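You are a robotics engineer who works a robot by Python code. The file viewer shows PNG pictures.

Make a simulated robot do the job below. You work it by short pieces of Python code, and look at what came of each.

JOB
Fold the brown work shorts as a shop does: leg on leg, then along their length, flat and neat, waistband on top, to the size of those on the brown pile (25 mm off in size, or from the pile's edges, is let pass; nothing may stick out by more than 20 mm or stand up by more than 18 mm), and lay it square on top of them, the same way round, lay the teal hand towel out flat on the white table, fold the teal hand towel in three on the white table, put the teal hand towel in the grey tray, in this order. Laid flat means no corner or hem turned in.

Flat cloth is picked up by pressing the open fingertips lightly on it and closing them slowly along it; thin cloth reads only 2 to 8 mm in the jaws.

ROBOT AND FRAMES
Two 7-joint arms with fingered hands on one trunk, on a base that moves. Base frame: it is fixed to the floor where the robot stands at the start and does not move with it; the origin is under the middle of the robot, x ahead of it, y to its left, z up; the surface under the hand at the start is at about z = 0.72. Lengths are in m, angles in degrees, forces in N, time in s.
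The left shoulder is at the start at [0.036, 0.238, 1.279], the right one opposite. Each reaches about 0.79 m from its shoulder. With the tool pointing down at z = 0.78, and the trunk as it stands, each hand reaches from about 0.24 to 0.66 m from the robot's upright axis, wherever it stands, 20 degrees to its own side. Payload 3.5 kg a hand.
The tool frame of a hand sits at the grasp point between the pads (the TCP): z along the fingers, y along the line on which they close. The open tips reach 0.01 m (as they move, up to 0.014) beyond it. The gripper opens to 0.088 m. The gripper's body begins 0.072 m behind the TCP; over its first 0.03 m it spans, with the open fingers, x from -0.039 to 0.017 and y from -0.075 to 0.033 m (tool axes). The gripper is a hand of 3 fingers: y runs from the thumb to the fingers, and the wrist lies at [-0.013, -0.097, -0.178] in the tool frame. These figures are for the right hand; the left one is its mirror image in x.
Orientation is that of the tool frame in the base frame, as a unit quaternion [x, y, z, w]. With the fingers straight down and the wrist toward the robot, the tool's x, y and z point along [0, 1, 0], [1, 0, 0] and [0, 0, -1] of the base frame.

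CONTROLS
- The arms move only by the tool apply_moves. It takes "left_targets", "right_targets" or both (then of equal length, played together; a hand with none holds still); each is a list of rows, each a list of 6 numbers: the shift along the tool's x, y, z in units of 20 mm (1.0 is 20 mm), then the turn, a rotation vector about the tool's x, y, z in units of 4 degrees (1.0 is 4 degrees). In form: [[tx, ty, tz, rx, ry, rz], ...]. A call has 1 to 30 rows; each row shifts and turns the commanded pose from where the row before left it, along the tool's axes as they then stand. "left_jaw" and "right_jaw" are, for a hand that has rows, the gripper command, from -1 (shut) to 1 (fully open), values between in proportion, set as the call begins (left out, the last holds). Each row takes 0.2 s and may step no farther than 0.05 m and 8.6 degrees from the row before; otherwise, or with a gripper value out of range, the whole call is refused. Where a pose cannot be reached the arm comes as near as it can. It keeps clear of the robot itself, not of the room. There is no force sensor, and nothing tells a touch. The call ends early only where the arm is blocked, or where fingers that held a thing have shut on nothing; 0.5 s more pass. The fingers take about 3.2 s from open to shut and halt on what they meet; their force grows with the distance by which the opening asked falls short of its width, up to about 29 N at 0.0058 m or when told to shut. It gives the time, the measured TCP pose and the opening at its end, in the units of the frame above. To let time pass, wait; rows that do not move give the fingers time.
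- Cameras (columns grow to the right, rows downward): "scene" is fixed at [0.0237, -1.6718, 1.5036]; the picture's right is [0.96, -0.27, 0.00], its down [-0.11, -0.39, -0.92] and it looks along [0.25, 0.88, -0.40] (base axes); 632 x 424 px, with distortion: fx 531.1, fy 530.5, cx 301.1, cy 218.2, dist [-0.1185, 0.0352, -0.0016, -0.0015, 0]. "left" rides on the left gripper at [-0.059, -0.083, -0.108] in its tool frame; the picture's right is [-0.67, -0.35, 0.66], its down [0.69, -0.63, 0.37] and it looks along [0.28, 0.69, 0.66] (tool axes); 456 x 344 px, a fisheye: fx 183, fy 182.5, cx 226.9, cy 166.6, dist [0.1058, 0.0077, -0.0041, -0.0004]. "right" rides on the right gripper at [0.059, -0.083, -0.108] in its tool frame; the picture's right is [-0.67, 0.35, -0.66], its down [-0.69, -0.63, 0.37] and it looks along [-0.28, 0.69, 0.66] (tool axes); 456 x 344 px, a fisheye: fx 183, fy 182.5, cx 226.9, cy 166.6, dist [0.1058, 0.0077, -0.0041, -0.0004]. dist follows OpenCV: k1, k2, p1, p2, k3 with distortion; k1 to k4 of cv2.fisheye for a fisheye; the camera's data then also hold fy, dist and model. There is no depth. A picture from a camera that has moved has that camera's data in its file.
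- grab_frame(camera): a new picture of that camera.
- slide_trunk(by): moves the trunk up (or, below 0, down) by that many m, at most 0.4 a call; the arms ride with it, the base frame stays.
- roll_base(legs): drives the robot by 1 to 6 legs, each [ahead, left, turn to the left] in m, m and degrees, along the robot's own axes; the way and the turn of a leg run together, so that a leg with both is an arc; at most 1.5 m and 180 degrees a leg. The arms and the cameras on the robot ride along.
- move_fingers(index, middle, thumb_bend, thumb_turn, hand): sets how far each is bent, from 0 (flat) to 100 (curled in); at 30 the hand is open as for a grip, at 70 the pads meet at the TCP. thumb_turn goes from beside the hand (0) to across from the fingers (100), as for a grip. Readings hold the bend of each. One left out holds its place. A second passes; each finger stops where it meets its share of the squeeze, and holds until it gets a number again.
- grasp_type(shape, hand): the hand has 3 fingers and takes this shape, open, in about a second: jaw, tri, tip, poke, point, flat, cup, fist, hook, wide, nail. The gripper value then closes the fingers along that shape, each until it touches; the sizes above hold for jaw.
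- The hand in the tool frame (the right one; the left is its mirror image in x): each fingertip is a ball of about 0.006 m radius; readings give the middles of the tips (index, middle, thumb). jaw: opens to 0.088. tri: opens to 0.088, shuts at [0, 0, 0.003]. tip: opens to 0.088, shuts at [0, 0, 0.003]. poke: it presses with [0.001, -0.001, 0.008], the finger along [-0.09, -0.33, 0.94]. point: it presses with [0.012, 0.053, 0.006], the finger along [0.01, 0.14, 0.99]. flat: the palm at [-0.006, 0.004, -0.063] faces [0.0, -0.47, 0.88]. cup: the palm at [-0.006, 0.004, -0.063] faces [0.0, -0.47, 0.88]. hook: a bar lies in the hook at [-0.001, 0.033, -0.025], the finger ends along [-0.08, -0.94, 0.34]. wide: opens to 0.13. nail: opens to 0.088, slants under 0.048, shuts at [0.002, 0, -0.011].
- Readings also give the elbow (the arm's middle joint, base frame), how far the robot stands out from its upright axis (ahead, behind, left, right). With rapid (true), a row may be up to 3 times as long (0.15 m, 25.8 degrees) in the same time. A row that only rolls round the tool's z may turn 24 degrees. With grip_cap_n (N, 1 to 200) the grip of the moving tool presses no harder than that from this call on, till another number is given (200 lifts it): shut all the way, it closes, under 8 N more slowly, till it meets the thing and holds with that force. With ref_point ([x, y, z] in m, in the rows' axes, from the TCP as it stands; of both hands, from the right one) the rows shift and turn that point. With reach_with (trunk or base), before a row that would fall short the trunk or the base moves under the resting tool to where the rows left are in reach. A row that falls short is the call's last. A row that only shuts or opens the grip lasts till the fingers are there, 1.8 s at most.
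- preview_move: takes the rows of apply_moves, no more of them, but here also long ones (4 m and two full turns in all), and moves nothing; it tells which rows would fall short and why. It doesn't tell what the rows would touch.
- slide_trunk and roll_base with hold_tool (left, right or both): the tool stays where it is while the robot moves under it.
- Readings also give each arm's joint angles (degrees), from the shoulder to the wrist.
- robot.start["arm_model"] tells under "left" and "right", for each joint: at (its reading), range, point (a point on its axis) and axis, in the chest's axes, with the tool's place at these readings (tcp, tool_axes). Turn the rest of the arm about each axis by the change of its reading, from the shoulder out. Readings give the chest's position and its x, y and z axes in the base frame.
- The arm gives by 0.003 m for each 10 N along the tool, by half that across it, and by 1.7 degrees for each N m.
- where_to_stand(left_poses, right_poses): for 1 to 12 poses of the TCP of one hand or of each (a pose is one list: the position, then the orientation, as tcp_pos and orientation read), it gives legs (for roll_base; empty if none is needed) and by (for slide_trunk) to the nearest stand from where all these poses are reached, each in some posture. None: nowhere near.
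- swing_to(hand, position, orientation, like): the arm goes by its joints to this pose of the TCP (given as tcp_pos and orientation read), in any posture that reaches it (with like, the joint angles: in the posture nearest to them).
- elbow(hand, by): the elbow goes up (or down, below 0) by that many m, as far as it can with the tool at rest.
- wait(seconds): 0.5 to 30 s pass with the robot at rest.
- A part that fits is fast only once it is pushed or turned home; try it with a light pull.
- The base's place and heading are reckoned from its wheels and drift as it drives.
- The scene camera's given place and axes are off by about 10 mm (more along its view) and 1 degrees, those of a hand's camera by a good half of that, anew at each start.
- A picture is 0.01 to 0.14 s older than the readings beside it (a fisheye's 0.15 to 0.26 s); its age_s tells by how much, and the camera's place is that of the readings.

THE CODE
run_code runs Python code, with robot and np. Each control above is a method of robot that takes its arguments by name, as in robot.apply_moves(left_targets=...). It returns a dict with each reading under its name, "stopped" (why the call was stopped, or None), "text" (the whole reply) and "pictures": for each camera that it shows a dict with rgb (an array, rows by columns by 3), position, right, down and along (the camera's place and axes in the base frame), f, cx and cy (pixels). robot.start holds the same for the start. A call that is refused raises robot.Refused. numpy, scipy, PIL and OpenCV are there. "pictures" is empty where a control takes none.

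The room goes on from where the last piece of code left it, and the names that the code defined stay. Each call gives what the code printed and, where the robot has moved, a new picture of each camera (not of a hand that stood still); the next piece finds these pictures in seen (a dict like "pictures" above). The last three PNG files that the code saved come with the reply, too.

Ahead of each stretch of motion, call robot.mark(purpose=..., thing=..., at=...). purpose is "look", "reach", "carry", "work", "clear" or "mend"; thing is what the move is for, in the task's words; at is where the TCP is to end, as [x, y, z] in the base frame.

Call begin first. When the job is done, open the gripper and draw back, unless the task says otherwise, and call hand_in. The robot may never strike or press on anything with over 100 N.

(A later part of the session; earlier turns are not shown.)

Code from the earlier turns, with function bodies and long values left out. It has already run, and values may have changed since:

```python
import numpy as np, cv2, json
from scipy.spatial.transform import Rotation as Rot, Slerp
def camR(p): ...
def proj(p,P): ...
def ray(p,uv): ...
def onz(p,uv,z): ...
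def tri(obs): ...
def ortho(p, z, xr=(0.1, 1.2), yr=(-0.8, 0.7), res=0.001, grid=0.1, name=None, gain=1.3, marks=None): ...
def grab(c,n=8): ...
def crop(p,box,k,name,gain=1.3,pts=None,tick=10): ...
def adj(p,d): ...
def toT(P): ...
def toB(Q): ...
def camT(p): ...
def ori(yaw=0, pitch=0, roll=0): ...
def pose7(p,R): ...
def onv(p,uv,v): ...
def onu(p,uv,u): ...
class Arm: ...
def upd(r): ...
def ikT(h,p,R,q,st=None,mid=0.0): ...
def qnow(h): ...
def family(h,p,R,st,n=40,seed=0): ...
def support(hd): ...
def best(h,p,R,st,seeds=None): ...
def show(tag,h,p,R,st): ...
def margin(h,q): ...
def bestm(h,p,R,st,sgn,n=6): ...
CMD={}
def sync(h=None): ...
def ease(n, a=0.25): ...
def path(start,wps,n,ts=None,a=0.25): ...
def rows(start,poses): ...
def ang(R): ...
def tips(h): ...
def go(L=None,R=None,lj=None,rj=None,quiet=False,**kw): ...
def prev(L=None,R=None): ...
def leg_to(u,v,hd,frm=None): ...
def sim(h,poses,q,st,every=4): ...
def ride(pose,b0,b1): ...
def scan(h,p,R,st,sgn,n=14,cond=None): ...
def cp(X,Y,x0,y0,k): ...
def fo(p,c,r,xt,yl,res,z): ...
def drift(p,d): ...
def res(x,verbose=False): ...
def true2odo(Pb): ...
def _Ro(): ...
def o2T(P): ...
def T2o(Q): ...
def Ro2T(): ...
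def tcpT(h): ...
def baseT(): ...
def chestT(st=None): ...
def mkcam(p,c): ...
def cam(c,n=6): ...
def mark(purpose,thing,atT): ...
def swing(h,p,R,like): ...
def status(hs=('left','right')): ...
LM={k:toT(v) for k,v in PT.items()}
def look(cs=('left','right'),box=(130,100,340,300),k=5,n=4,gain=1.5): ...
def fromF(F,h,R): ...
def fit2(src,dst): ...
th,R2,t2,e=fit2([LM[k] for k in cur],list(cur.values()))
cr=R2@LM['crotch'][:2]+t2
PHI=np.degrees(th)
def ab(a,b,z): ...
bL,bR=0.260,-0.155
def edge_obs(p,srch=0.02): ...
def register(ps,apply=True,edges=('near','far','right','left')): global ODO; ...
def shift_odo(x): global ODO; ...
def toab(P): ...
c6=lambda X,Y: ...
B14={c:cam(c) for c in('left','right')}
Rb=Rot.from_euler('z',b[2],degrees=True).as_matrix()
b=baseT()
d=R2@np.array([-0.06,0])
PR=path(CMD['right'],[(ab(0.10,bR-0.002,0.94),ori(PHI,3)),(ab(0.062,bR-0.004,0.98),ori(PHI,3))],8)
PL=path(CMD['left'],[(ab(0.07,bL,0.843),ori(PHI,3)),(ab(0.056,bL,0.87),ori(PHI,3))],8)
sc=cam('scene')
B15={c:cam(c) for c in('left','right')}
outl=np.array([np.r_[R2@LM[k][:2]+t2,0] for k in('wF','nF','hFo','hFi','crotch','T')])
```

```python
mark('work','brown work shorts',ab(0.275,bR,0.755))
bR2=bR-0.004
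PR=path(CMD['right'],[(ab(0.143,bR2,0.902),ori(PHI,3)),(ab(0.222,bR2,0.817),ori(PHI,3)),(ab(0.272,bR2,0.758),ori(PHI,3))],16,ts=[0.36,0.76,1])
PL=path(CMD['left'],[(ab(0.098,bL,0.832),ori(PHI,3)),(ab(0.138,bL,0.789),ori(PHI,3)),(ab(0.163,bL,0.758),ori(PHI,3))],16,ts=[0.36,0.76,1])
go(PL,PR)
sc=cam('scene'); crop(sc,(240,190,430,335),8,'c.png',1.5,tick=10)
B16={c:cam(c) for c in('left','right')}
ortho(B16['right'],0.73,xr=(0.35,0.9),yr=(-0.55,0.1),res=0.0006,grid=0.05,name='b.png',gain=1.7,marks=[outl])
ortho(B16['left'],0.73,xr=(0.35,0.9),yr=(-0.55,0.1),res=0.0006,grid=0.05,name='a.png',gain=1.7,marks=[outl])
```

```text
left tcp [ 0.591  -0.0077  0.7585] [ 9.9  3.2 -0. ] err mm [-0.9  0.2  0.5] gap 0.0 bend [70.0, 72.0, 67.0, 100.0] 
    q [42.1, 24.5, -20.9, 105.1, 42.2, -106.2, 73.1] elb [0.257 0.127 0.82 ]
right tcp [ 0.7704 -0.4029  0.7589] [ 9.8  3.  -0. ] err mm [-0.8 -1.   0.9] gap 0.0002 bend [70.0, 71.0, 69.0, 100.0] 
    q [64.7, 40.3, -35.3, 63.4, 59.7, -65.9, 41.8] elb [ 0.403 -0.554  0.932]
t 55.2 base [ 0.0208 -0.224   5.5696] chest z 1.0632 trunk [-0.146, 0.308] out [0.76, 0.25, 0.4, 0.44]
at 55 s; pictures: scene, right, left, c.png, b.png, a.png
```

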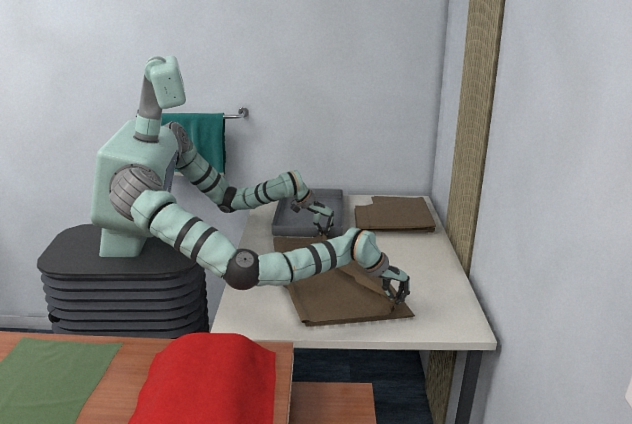

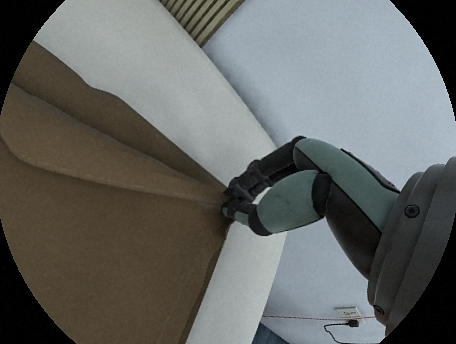

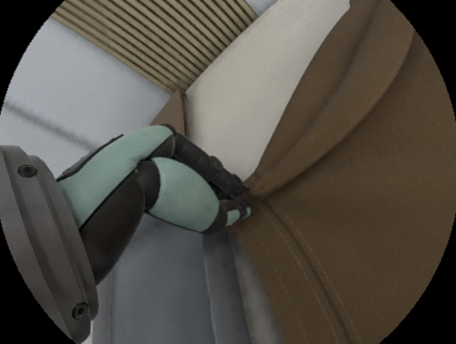

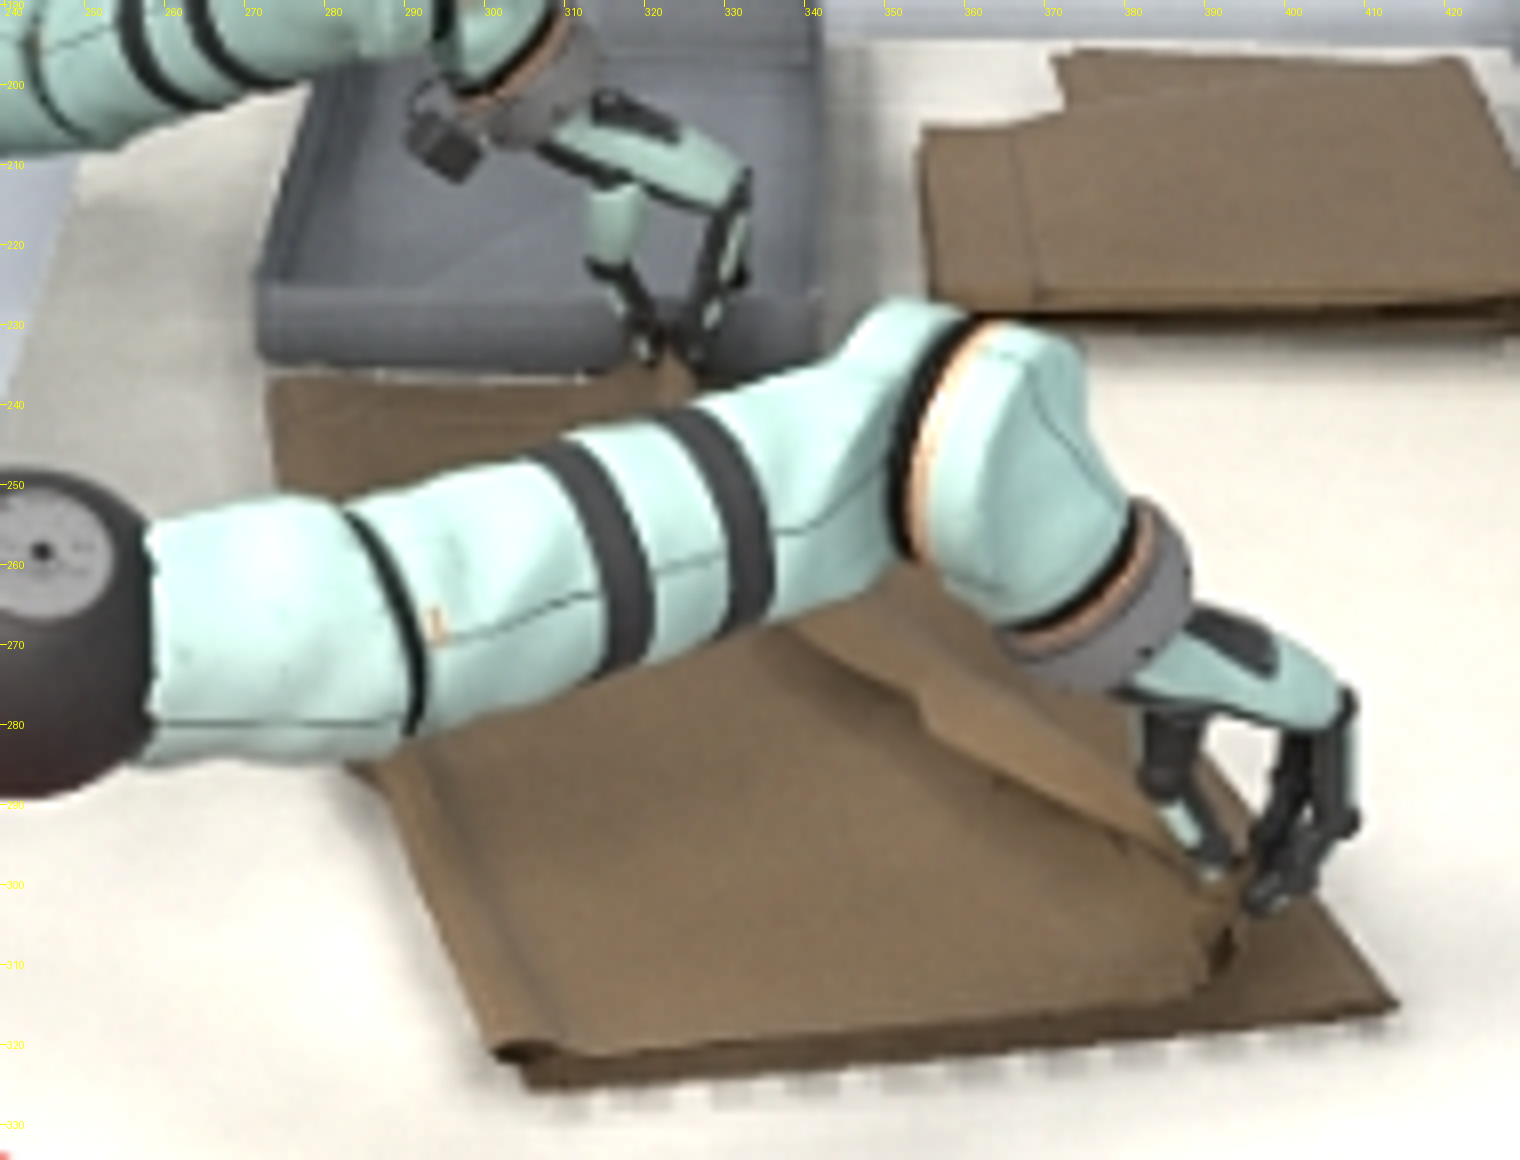

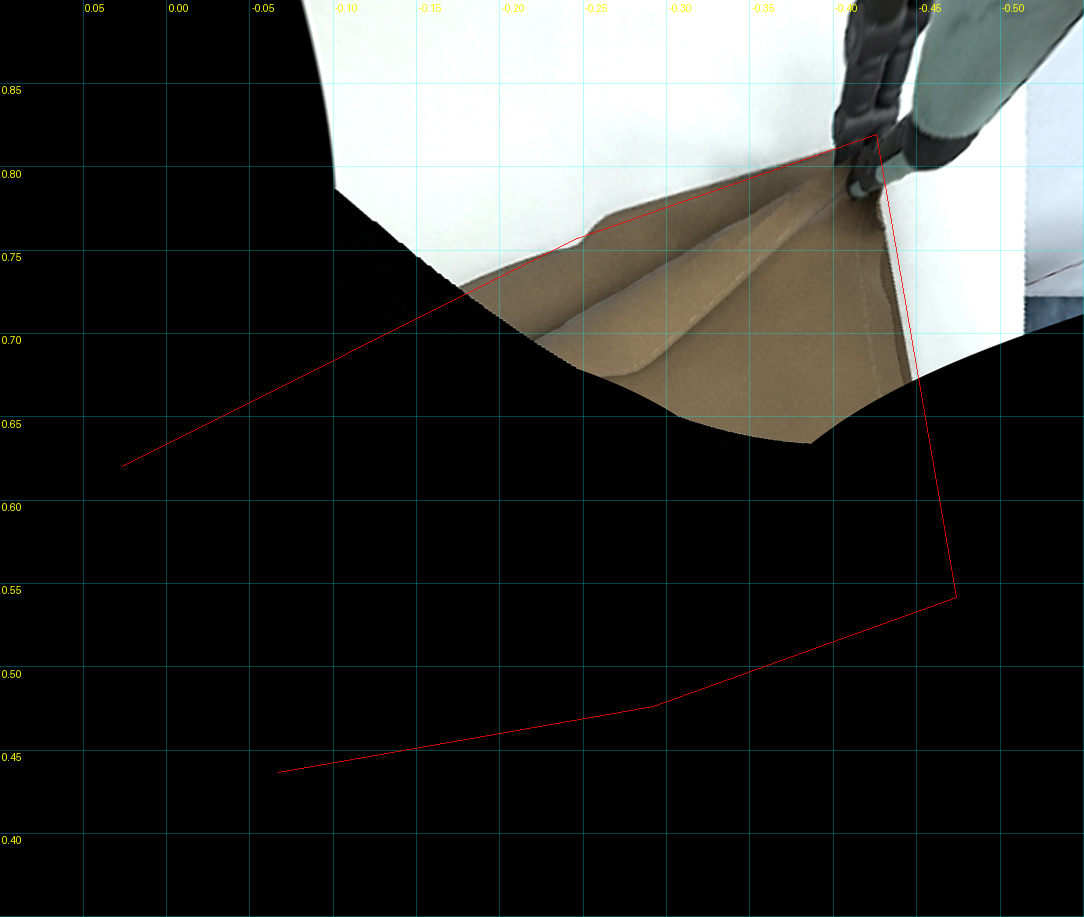

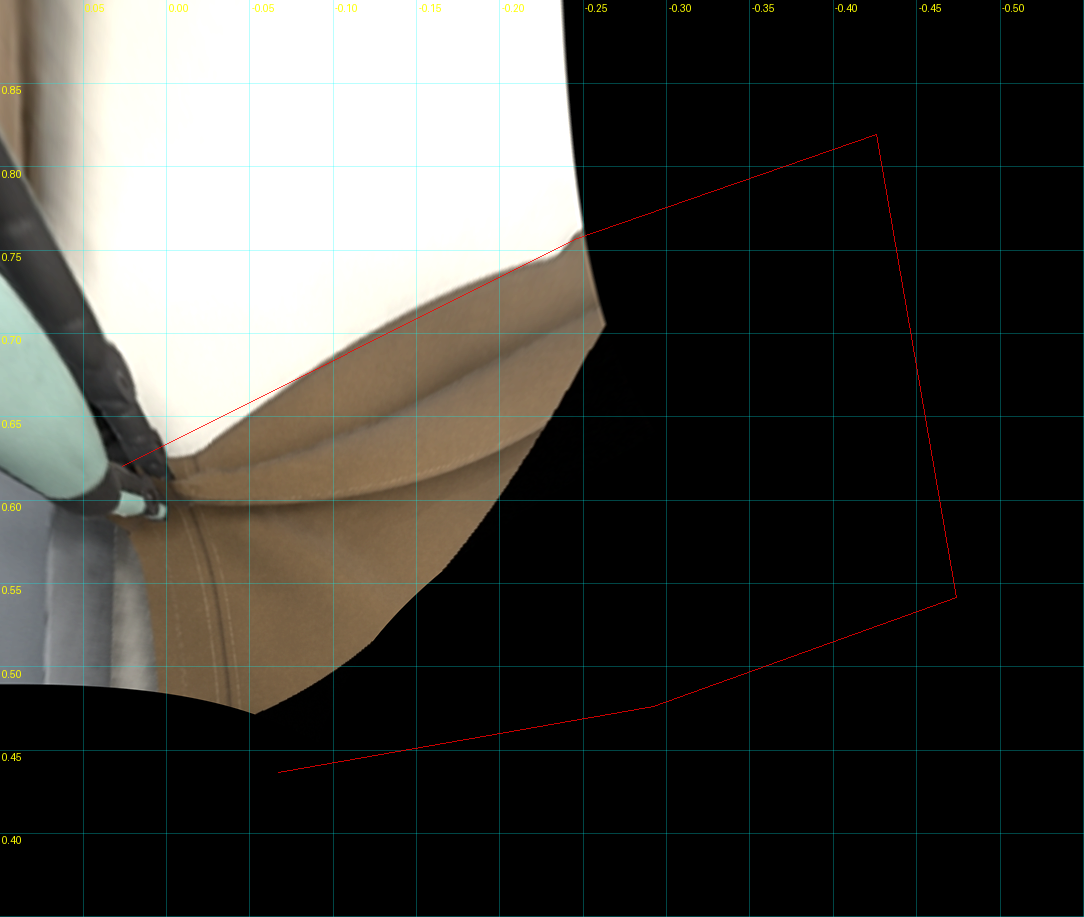

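```python
bR3=bR2-0.005
PR=path(CMD['right'],[(ab(0.293,bR3,0.747),ori(PHI,2))],5)
PL=path(CMD['left'],[(ab(0.174,bL-0.003,0.747),ori(PHI,2))],5)
go(PL,PR,quiet=True)
sc=cam('scene',3); crop(sc,(240,190,430,335),8,'a.png',1.5,tick=10)
mark('clear','brown work shorts',ab(0.335,bR3,0.756))
eL=(ab(0.212,bL-0.008,0.756),ori(PHI-4,2)); eR=(ab(0.335,bR3,0.756),ori(PHI,6))
PR=[CMD['right']]*2+path(CMD['right'],[eR],7); PL=[CMD['left']]*2+path(CMD['left'],[eL],7)
go(PL,PR,lj=-0.1,rj=-0.1)
sc=cam('scene'); crop(sc,(240,190,430,335),8,'c.png',1.5,tick=10)
```

```text
left tcp [ 0.6413 -0.0072  0.7565] [ 6.   2.2 -0. ] err mm [-0.2  0.2  0.5] gap 0.0396 bend [52.0, 52.0, 53.0, 100.0] 
    q [49.7, 25.0, -21.6, 91.7, 43.7, -96.4, 64.2] elb [0.291 0.123 0.845]
right tcp [ 0.8364 -0.3969  0.7563] [ 9.9  6.2 -0. ] err mm [ 2.3 -0.9  0.3] gap 0.0392 bend [52.0, 52.0, 52.0, 100.0] 
    q [79.3, 28.1, -34.9, 25.7, 62.1, -47.5, 16.4] elb [ 0.44  -0.469  0.973]
t 60.4 base [ 0.0208 -0.224   5.5696] chest z 1.0632 trunk [-0.146, 0.308] out [0.84, 0.25, 0.39, 0.35]
at 60 s; pictures: scene, right, left, a.png, c.png
```

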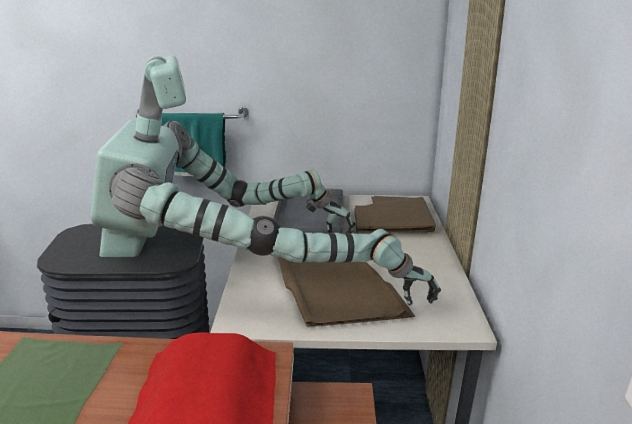

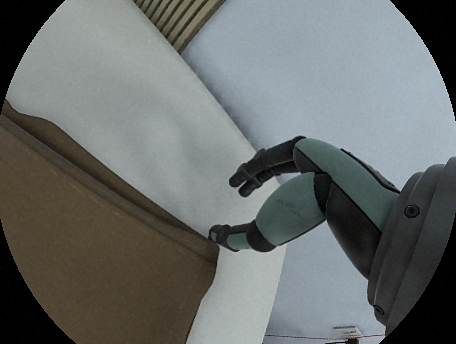

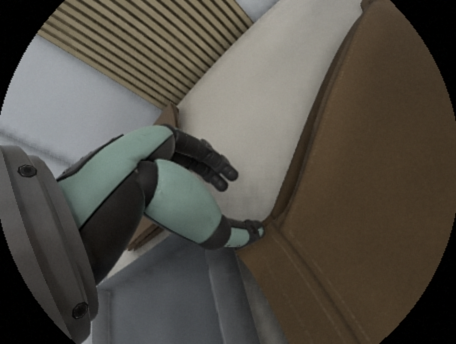

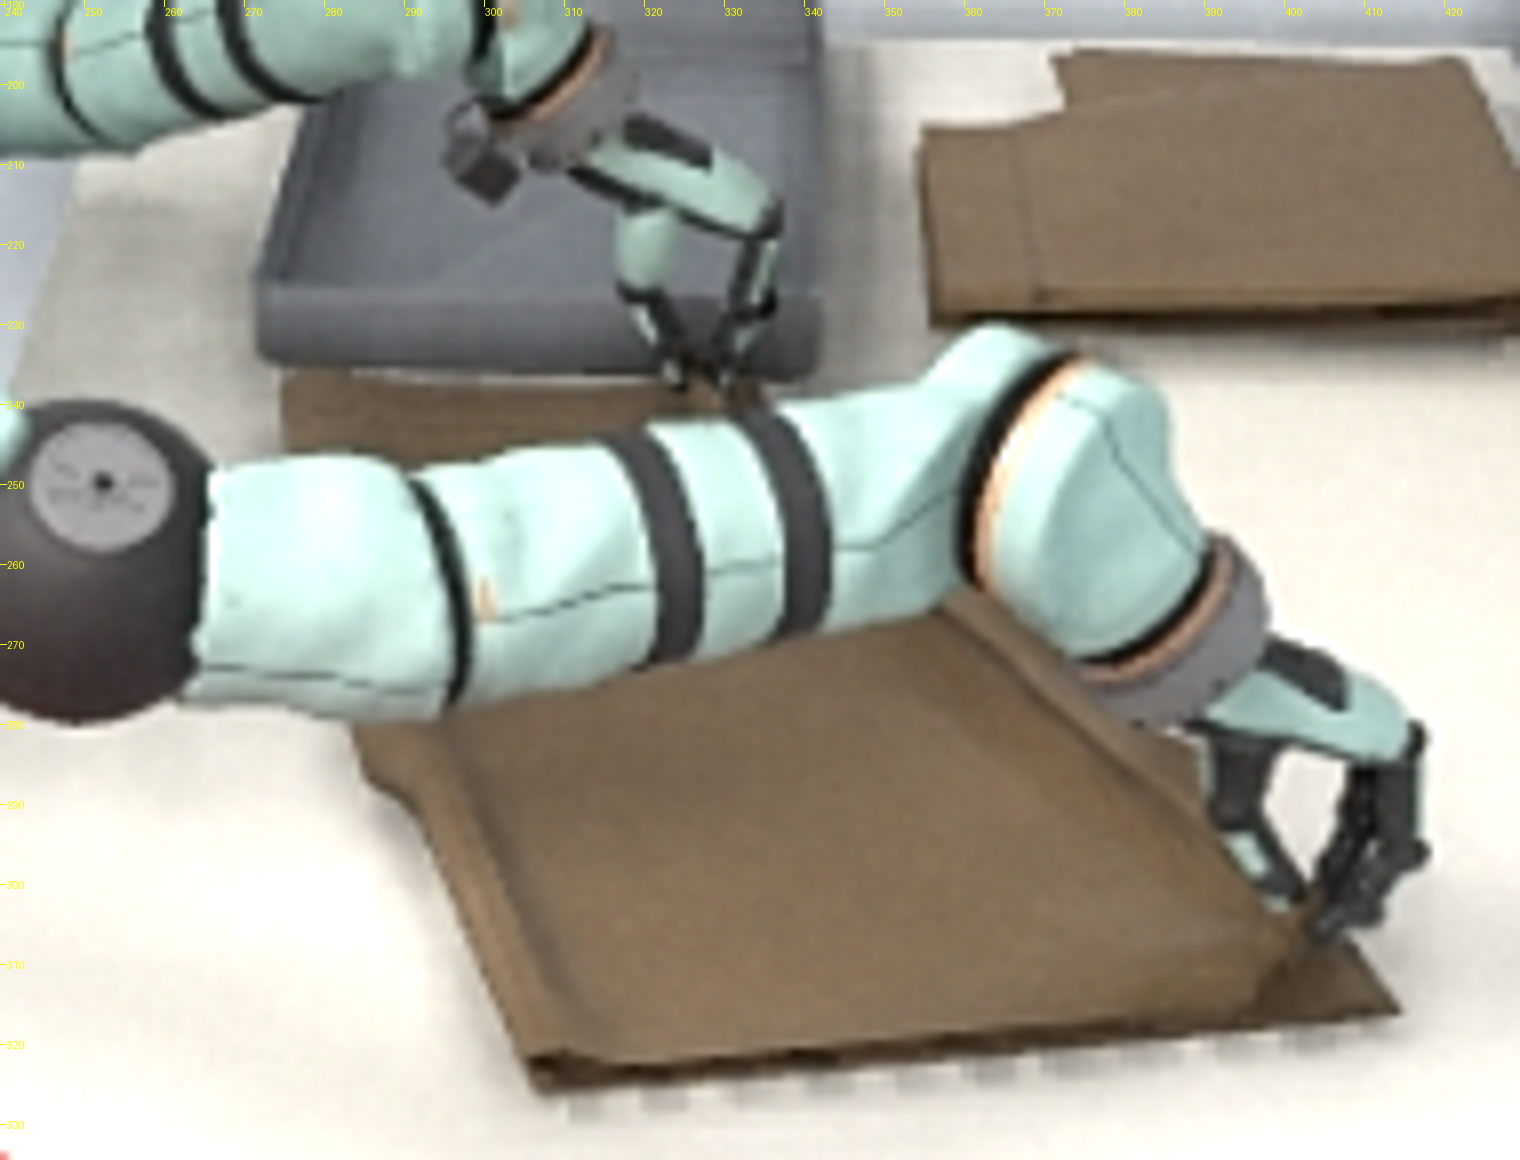

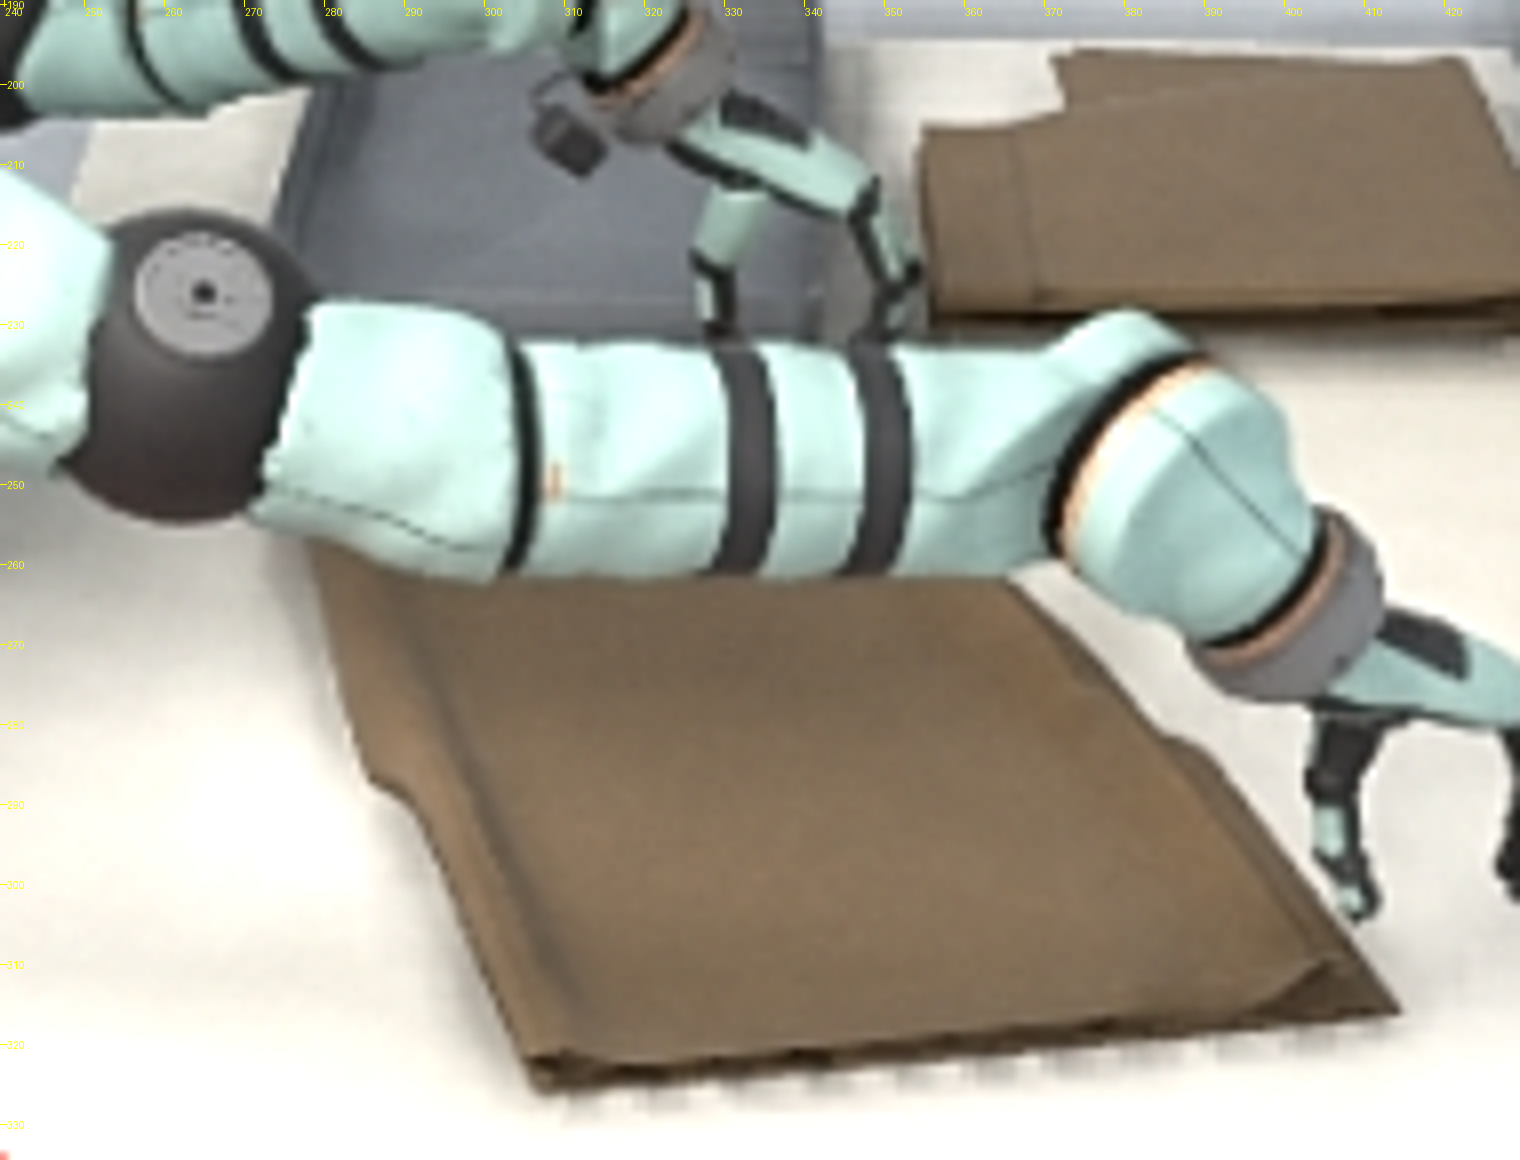

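```python
B17={c:cam(c) for c in('left','right')}
crop(B17['right'],(0,80,280,344),5,'a.png',2.0,tick=20); crop(B17['left'],(180,0,456,344),4,'b.png',2.0,tick=20)
crop(sc,(350,255,430,325),16,'c.png',1.8)
print(tips('left'),tips('right'))
```

```text
[[ 0.6677 -0.0098  0.7551]
 [ 0.6658  0.0042  0.7535]
 [ 0.6149 -0.0093  0.7525]] [[ 0.8615 -0.3873  0.7559]
 [ 0.864  -0.4012  0.7555]
 [ 0.8098 -0.4016  0.751 ]]
at 60 s; pictures: a.png, b.png, c.png
```

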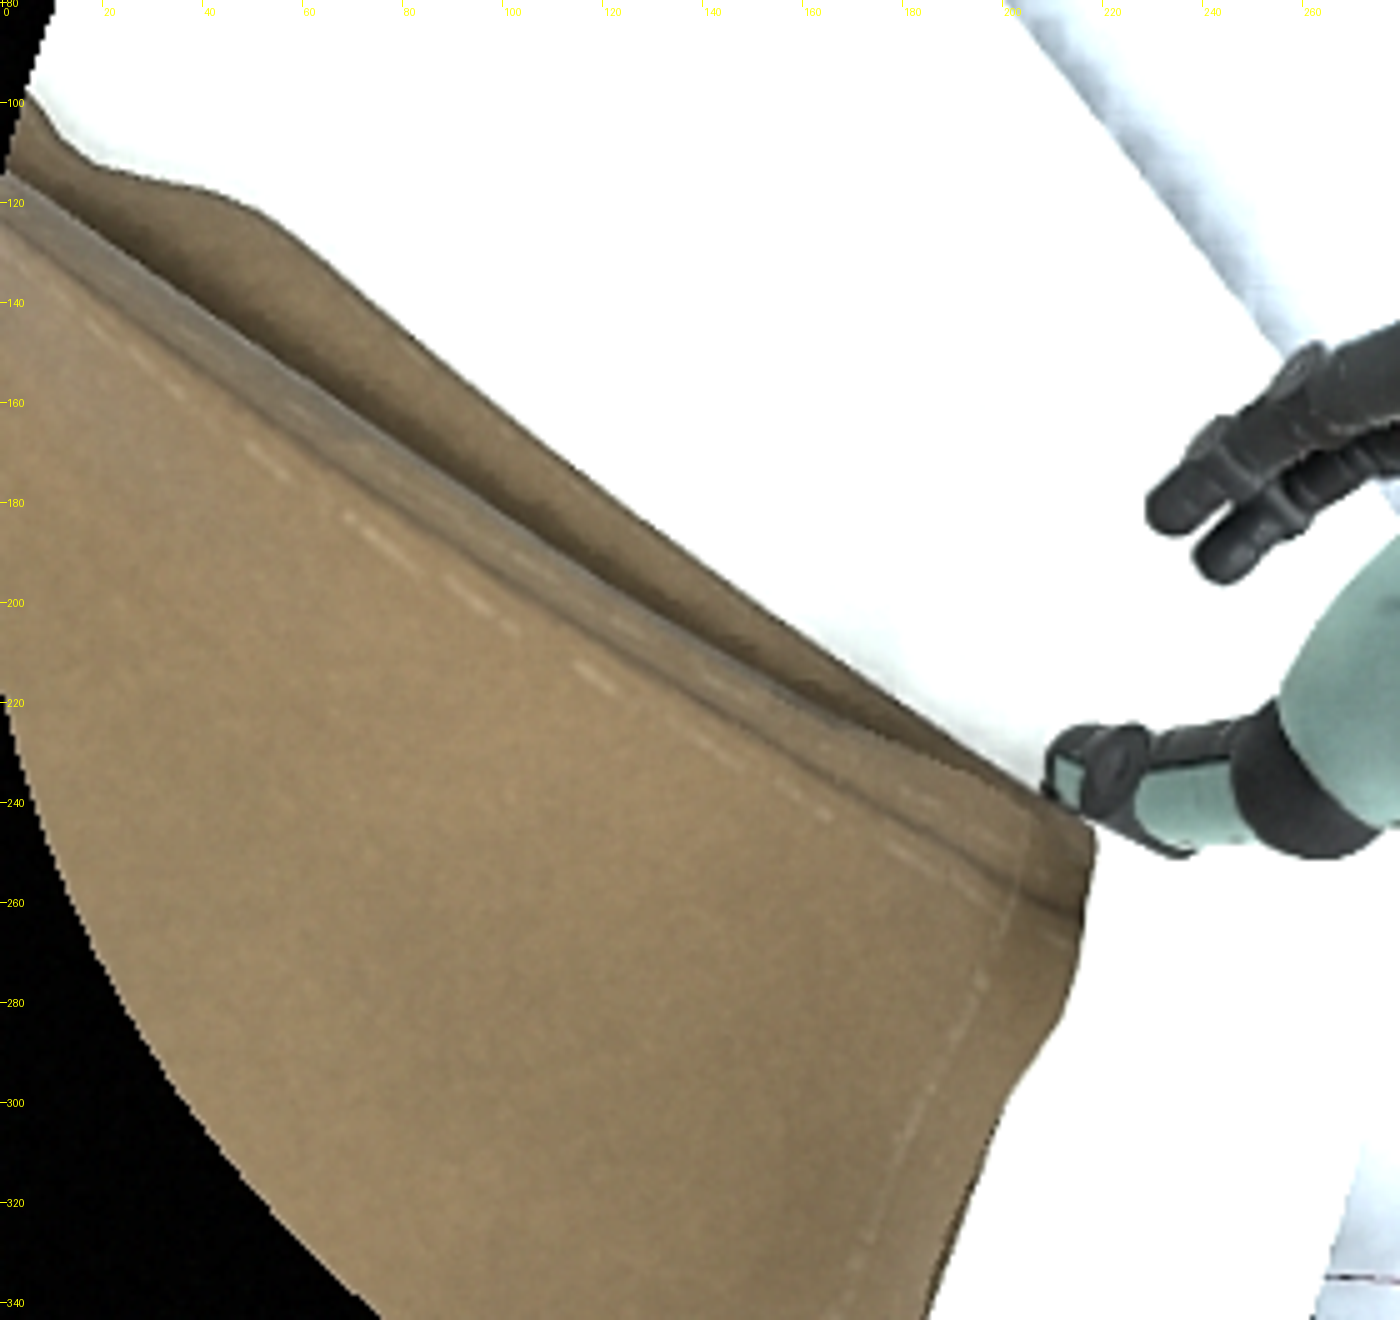

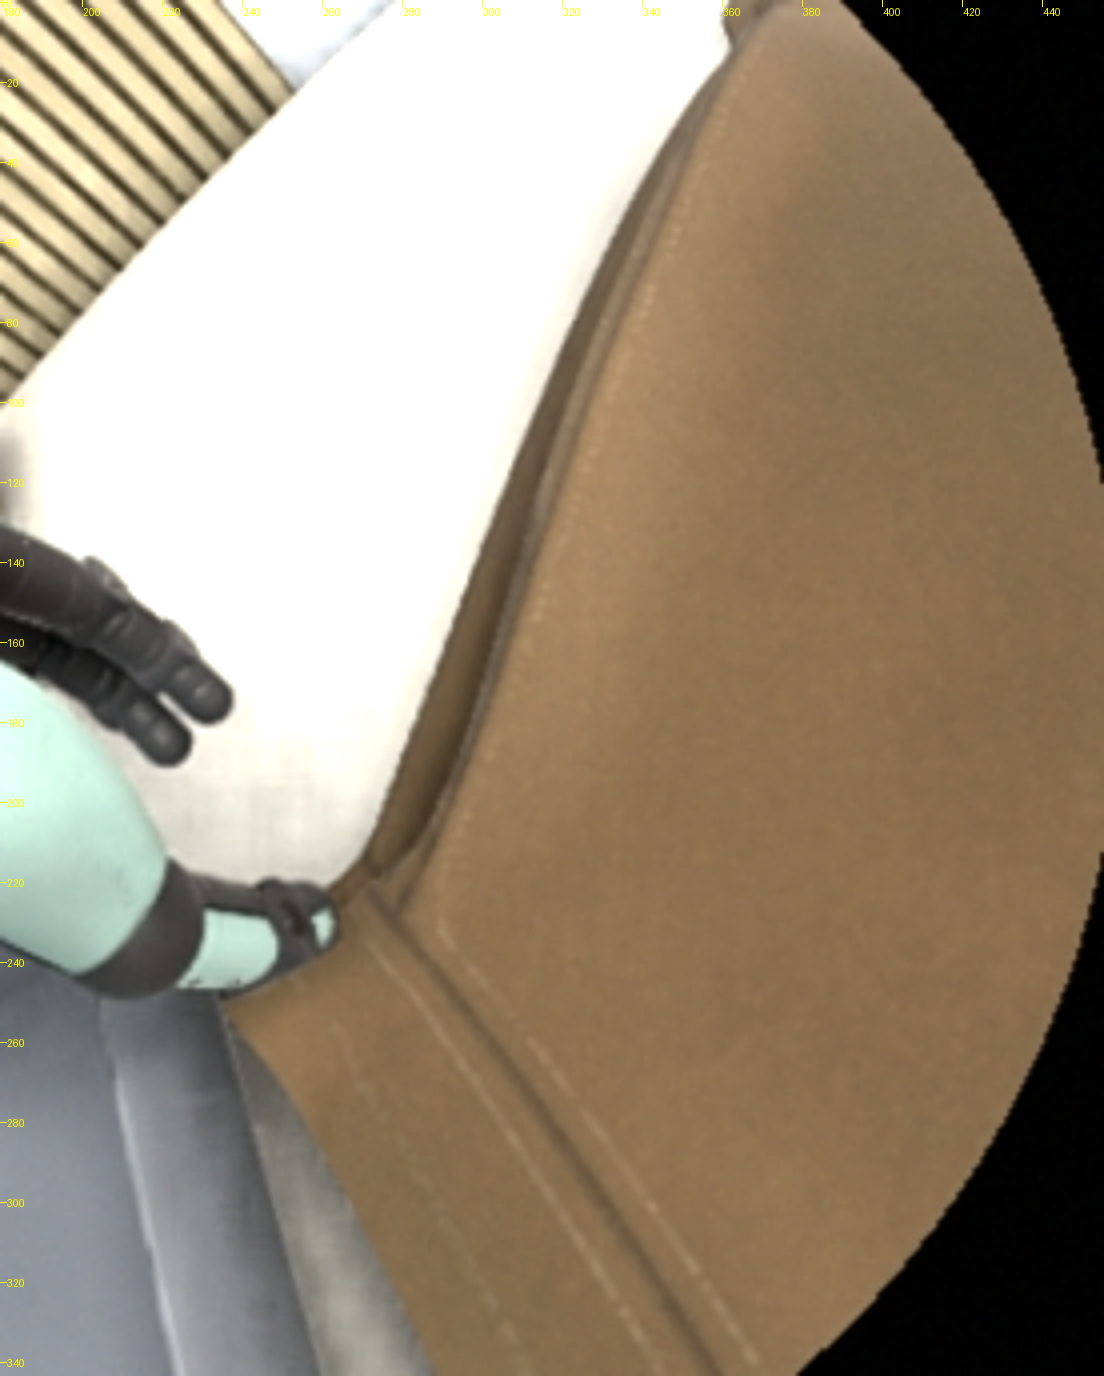

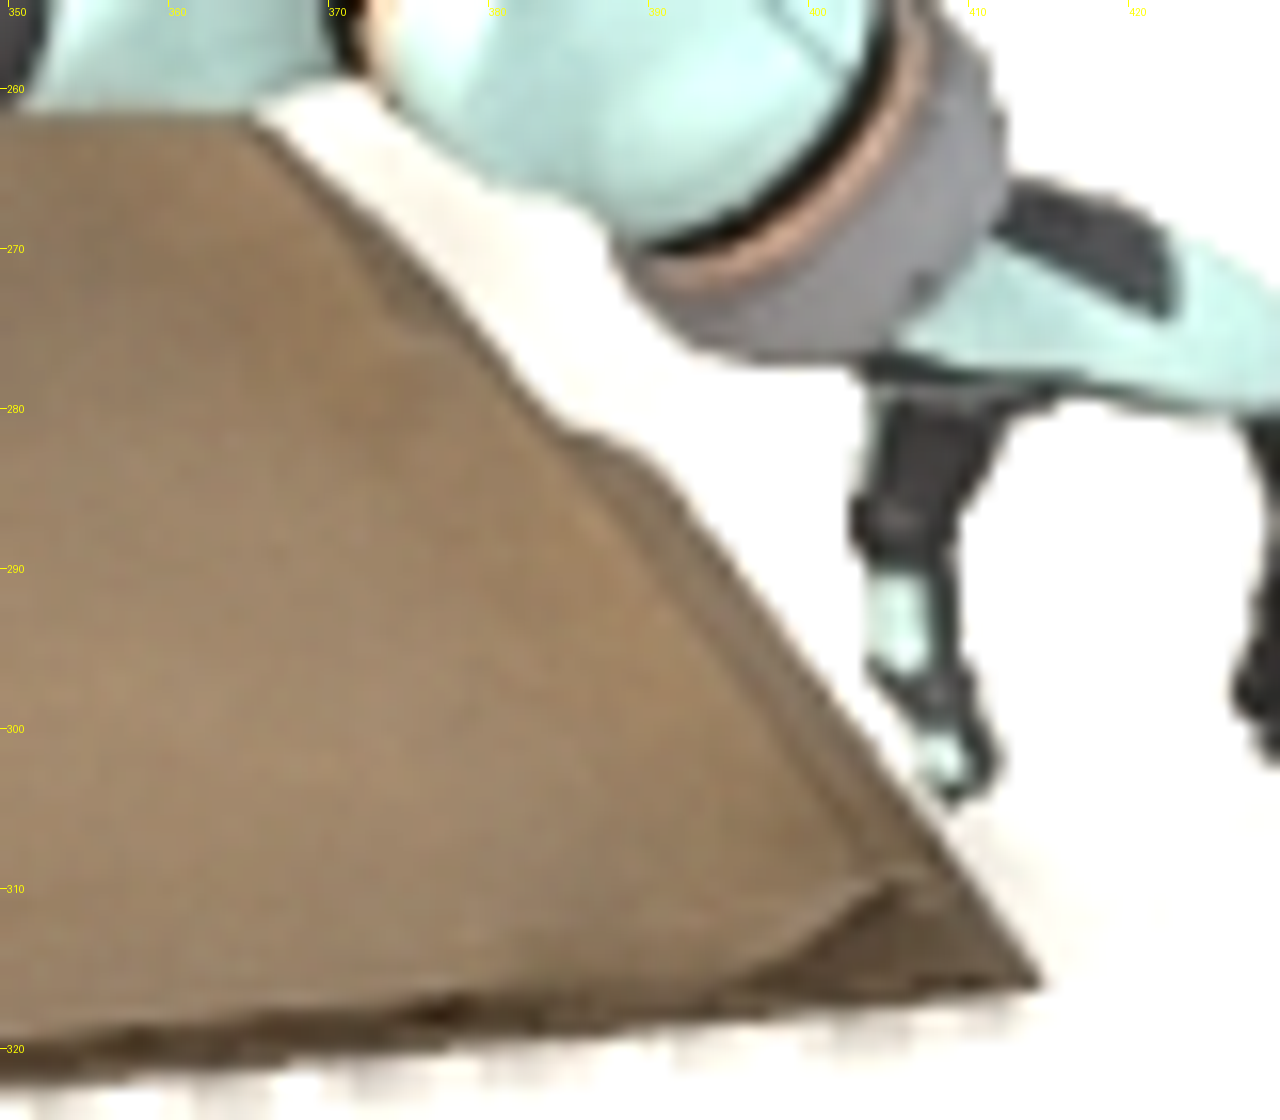

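```python
def thumb_at(a,b,zb,yaw,pit=10,h=0.026):
    R=ori(yaw,pit); return (ab(a,b,zb+0.006)+h*R[:,1]-0.003*R[:,2],R)
mark('work','brown work shorts',thumb_at(0.292,-0.14,0.729,PHI)[0])
WR=[thumb_at(0.285,-0.15,0.757,PHI,8),thumb_at(0.262,-0.14,0.748,PHI),thumb_at(0.266,-0.14,0.7295,PHI),thumb_at(0.290,-0.14,0.729,PHI)]
WL=[thumb_at(0.195,0.18,0.76,PHI,6),thumb_at(0.214,0.085,0.750,PHI),thumb_at(0.221,0.08,0.7295,PHI),thumb_at(0.240,0.08,0.729,PHI)]
ts=[0.25,0.5,0.72,1]
go(path(CMD['left'],WL,18,ts),path(CMD['right'],WR,18,ts))
sc=cam('scene'); crop(sc,(240,190,430,335),8,'c.png',1.5,tick=10)
B18={c:cam(c) for c in('left','right')}
crop(B18['right'],(0,60,300,344),4,'a.png',2.0,tick=20); crop(B18['left'],(140,0,456,344),4,'b.png',2.0,tick=20)
```

```text
left tcp [ 0.7227 -0.1678  0.7439] [ 9.8 10.1  0.1] err mm [-0.7 -0.1  1.4] gap 0.0396 bend [52.0, 52.0, 53.0, 100.0] 
    q [71.6, 6.4, -39.3, 54.9, 23.8, -78.0, 79.9] elb [ 0.362 -0.003  0.904]
right tcp [ 0.8097 -0.3768  0.7436] [ 9.6 10.   0. ] err mm [-0.7 -1.   1.1] gap 0.0392 bend [52.0, 52.0, 52.0, 100.0] 
    q [68.5, 33.2, -36.7, 50.4, 50.1, -51.2, 37.0] elb [ 0.415 -0.512  0.93 ]
t 65.1 base [ 0.0208 -0.224   5.5696] chest z 1.0625 trunk [-0.146, 0.308] out [0.82, 0.25, 0.31, 0.4]
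at 65 s; pictures: scene, right, left, c.png, a.png, b.png
```

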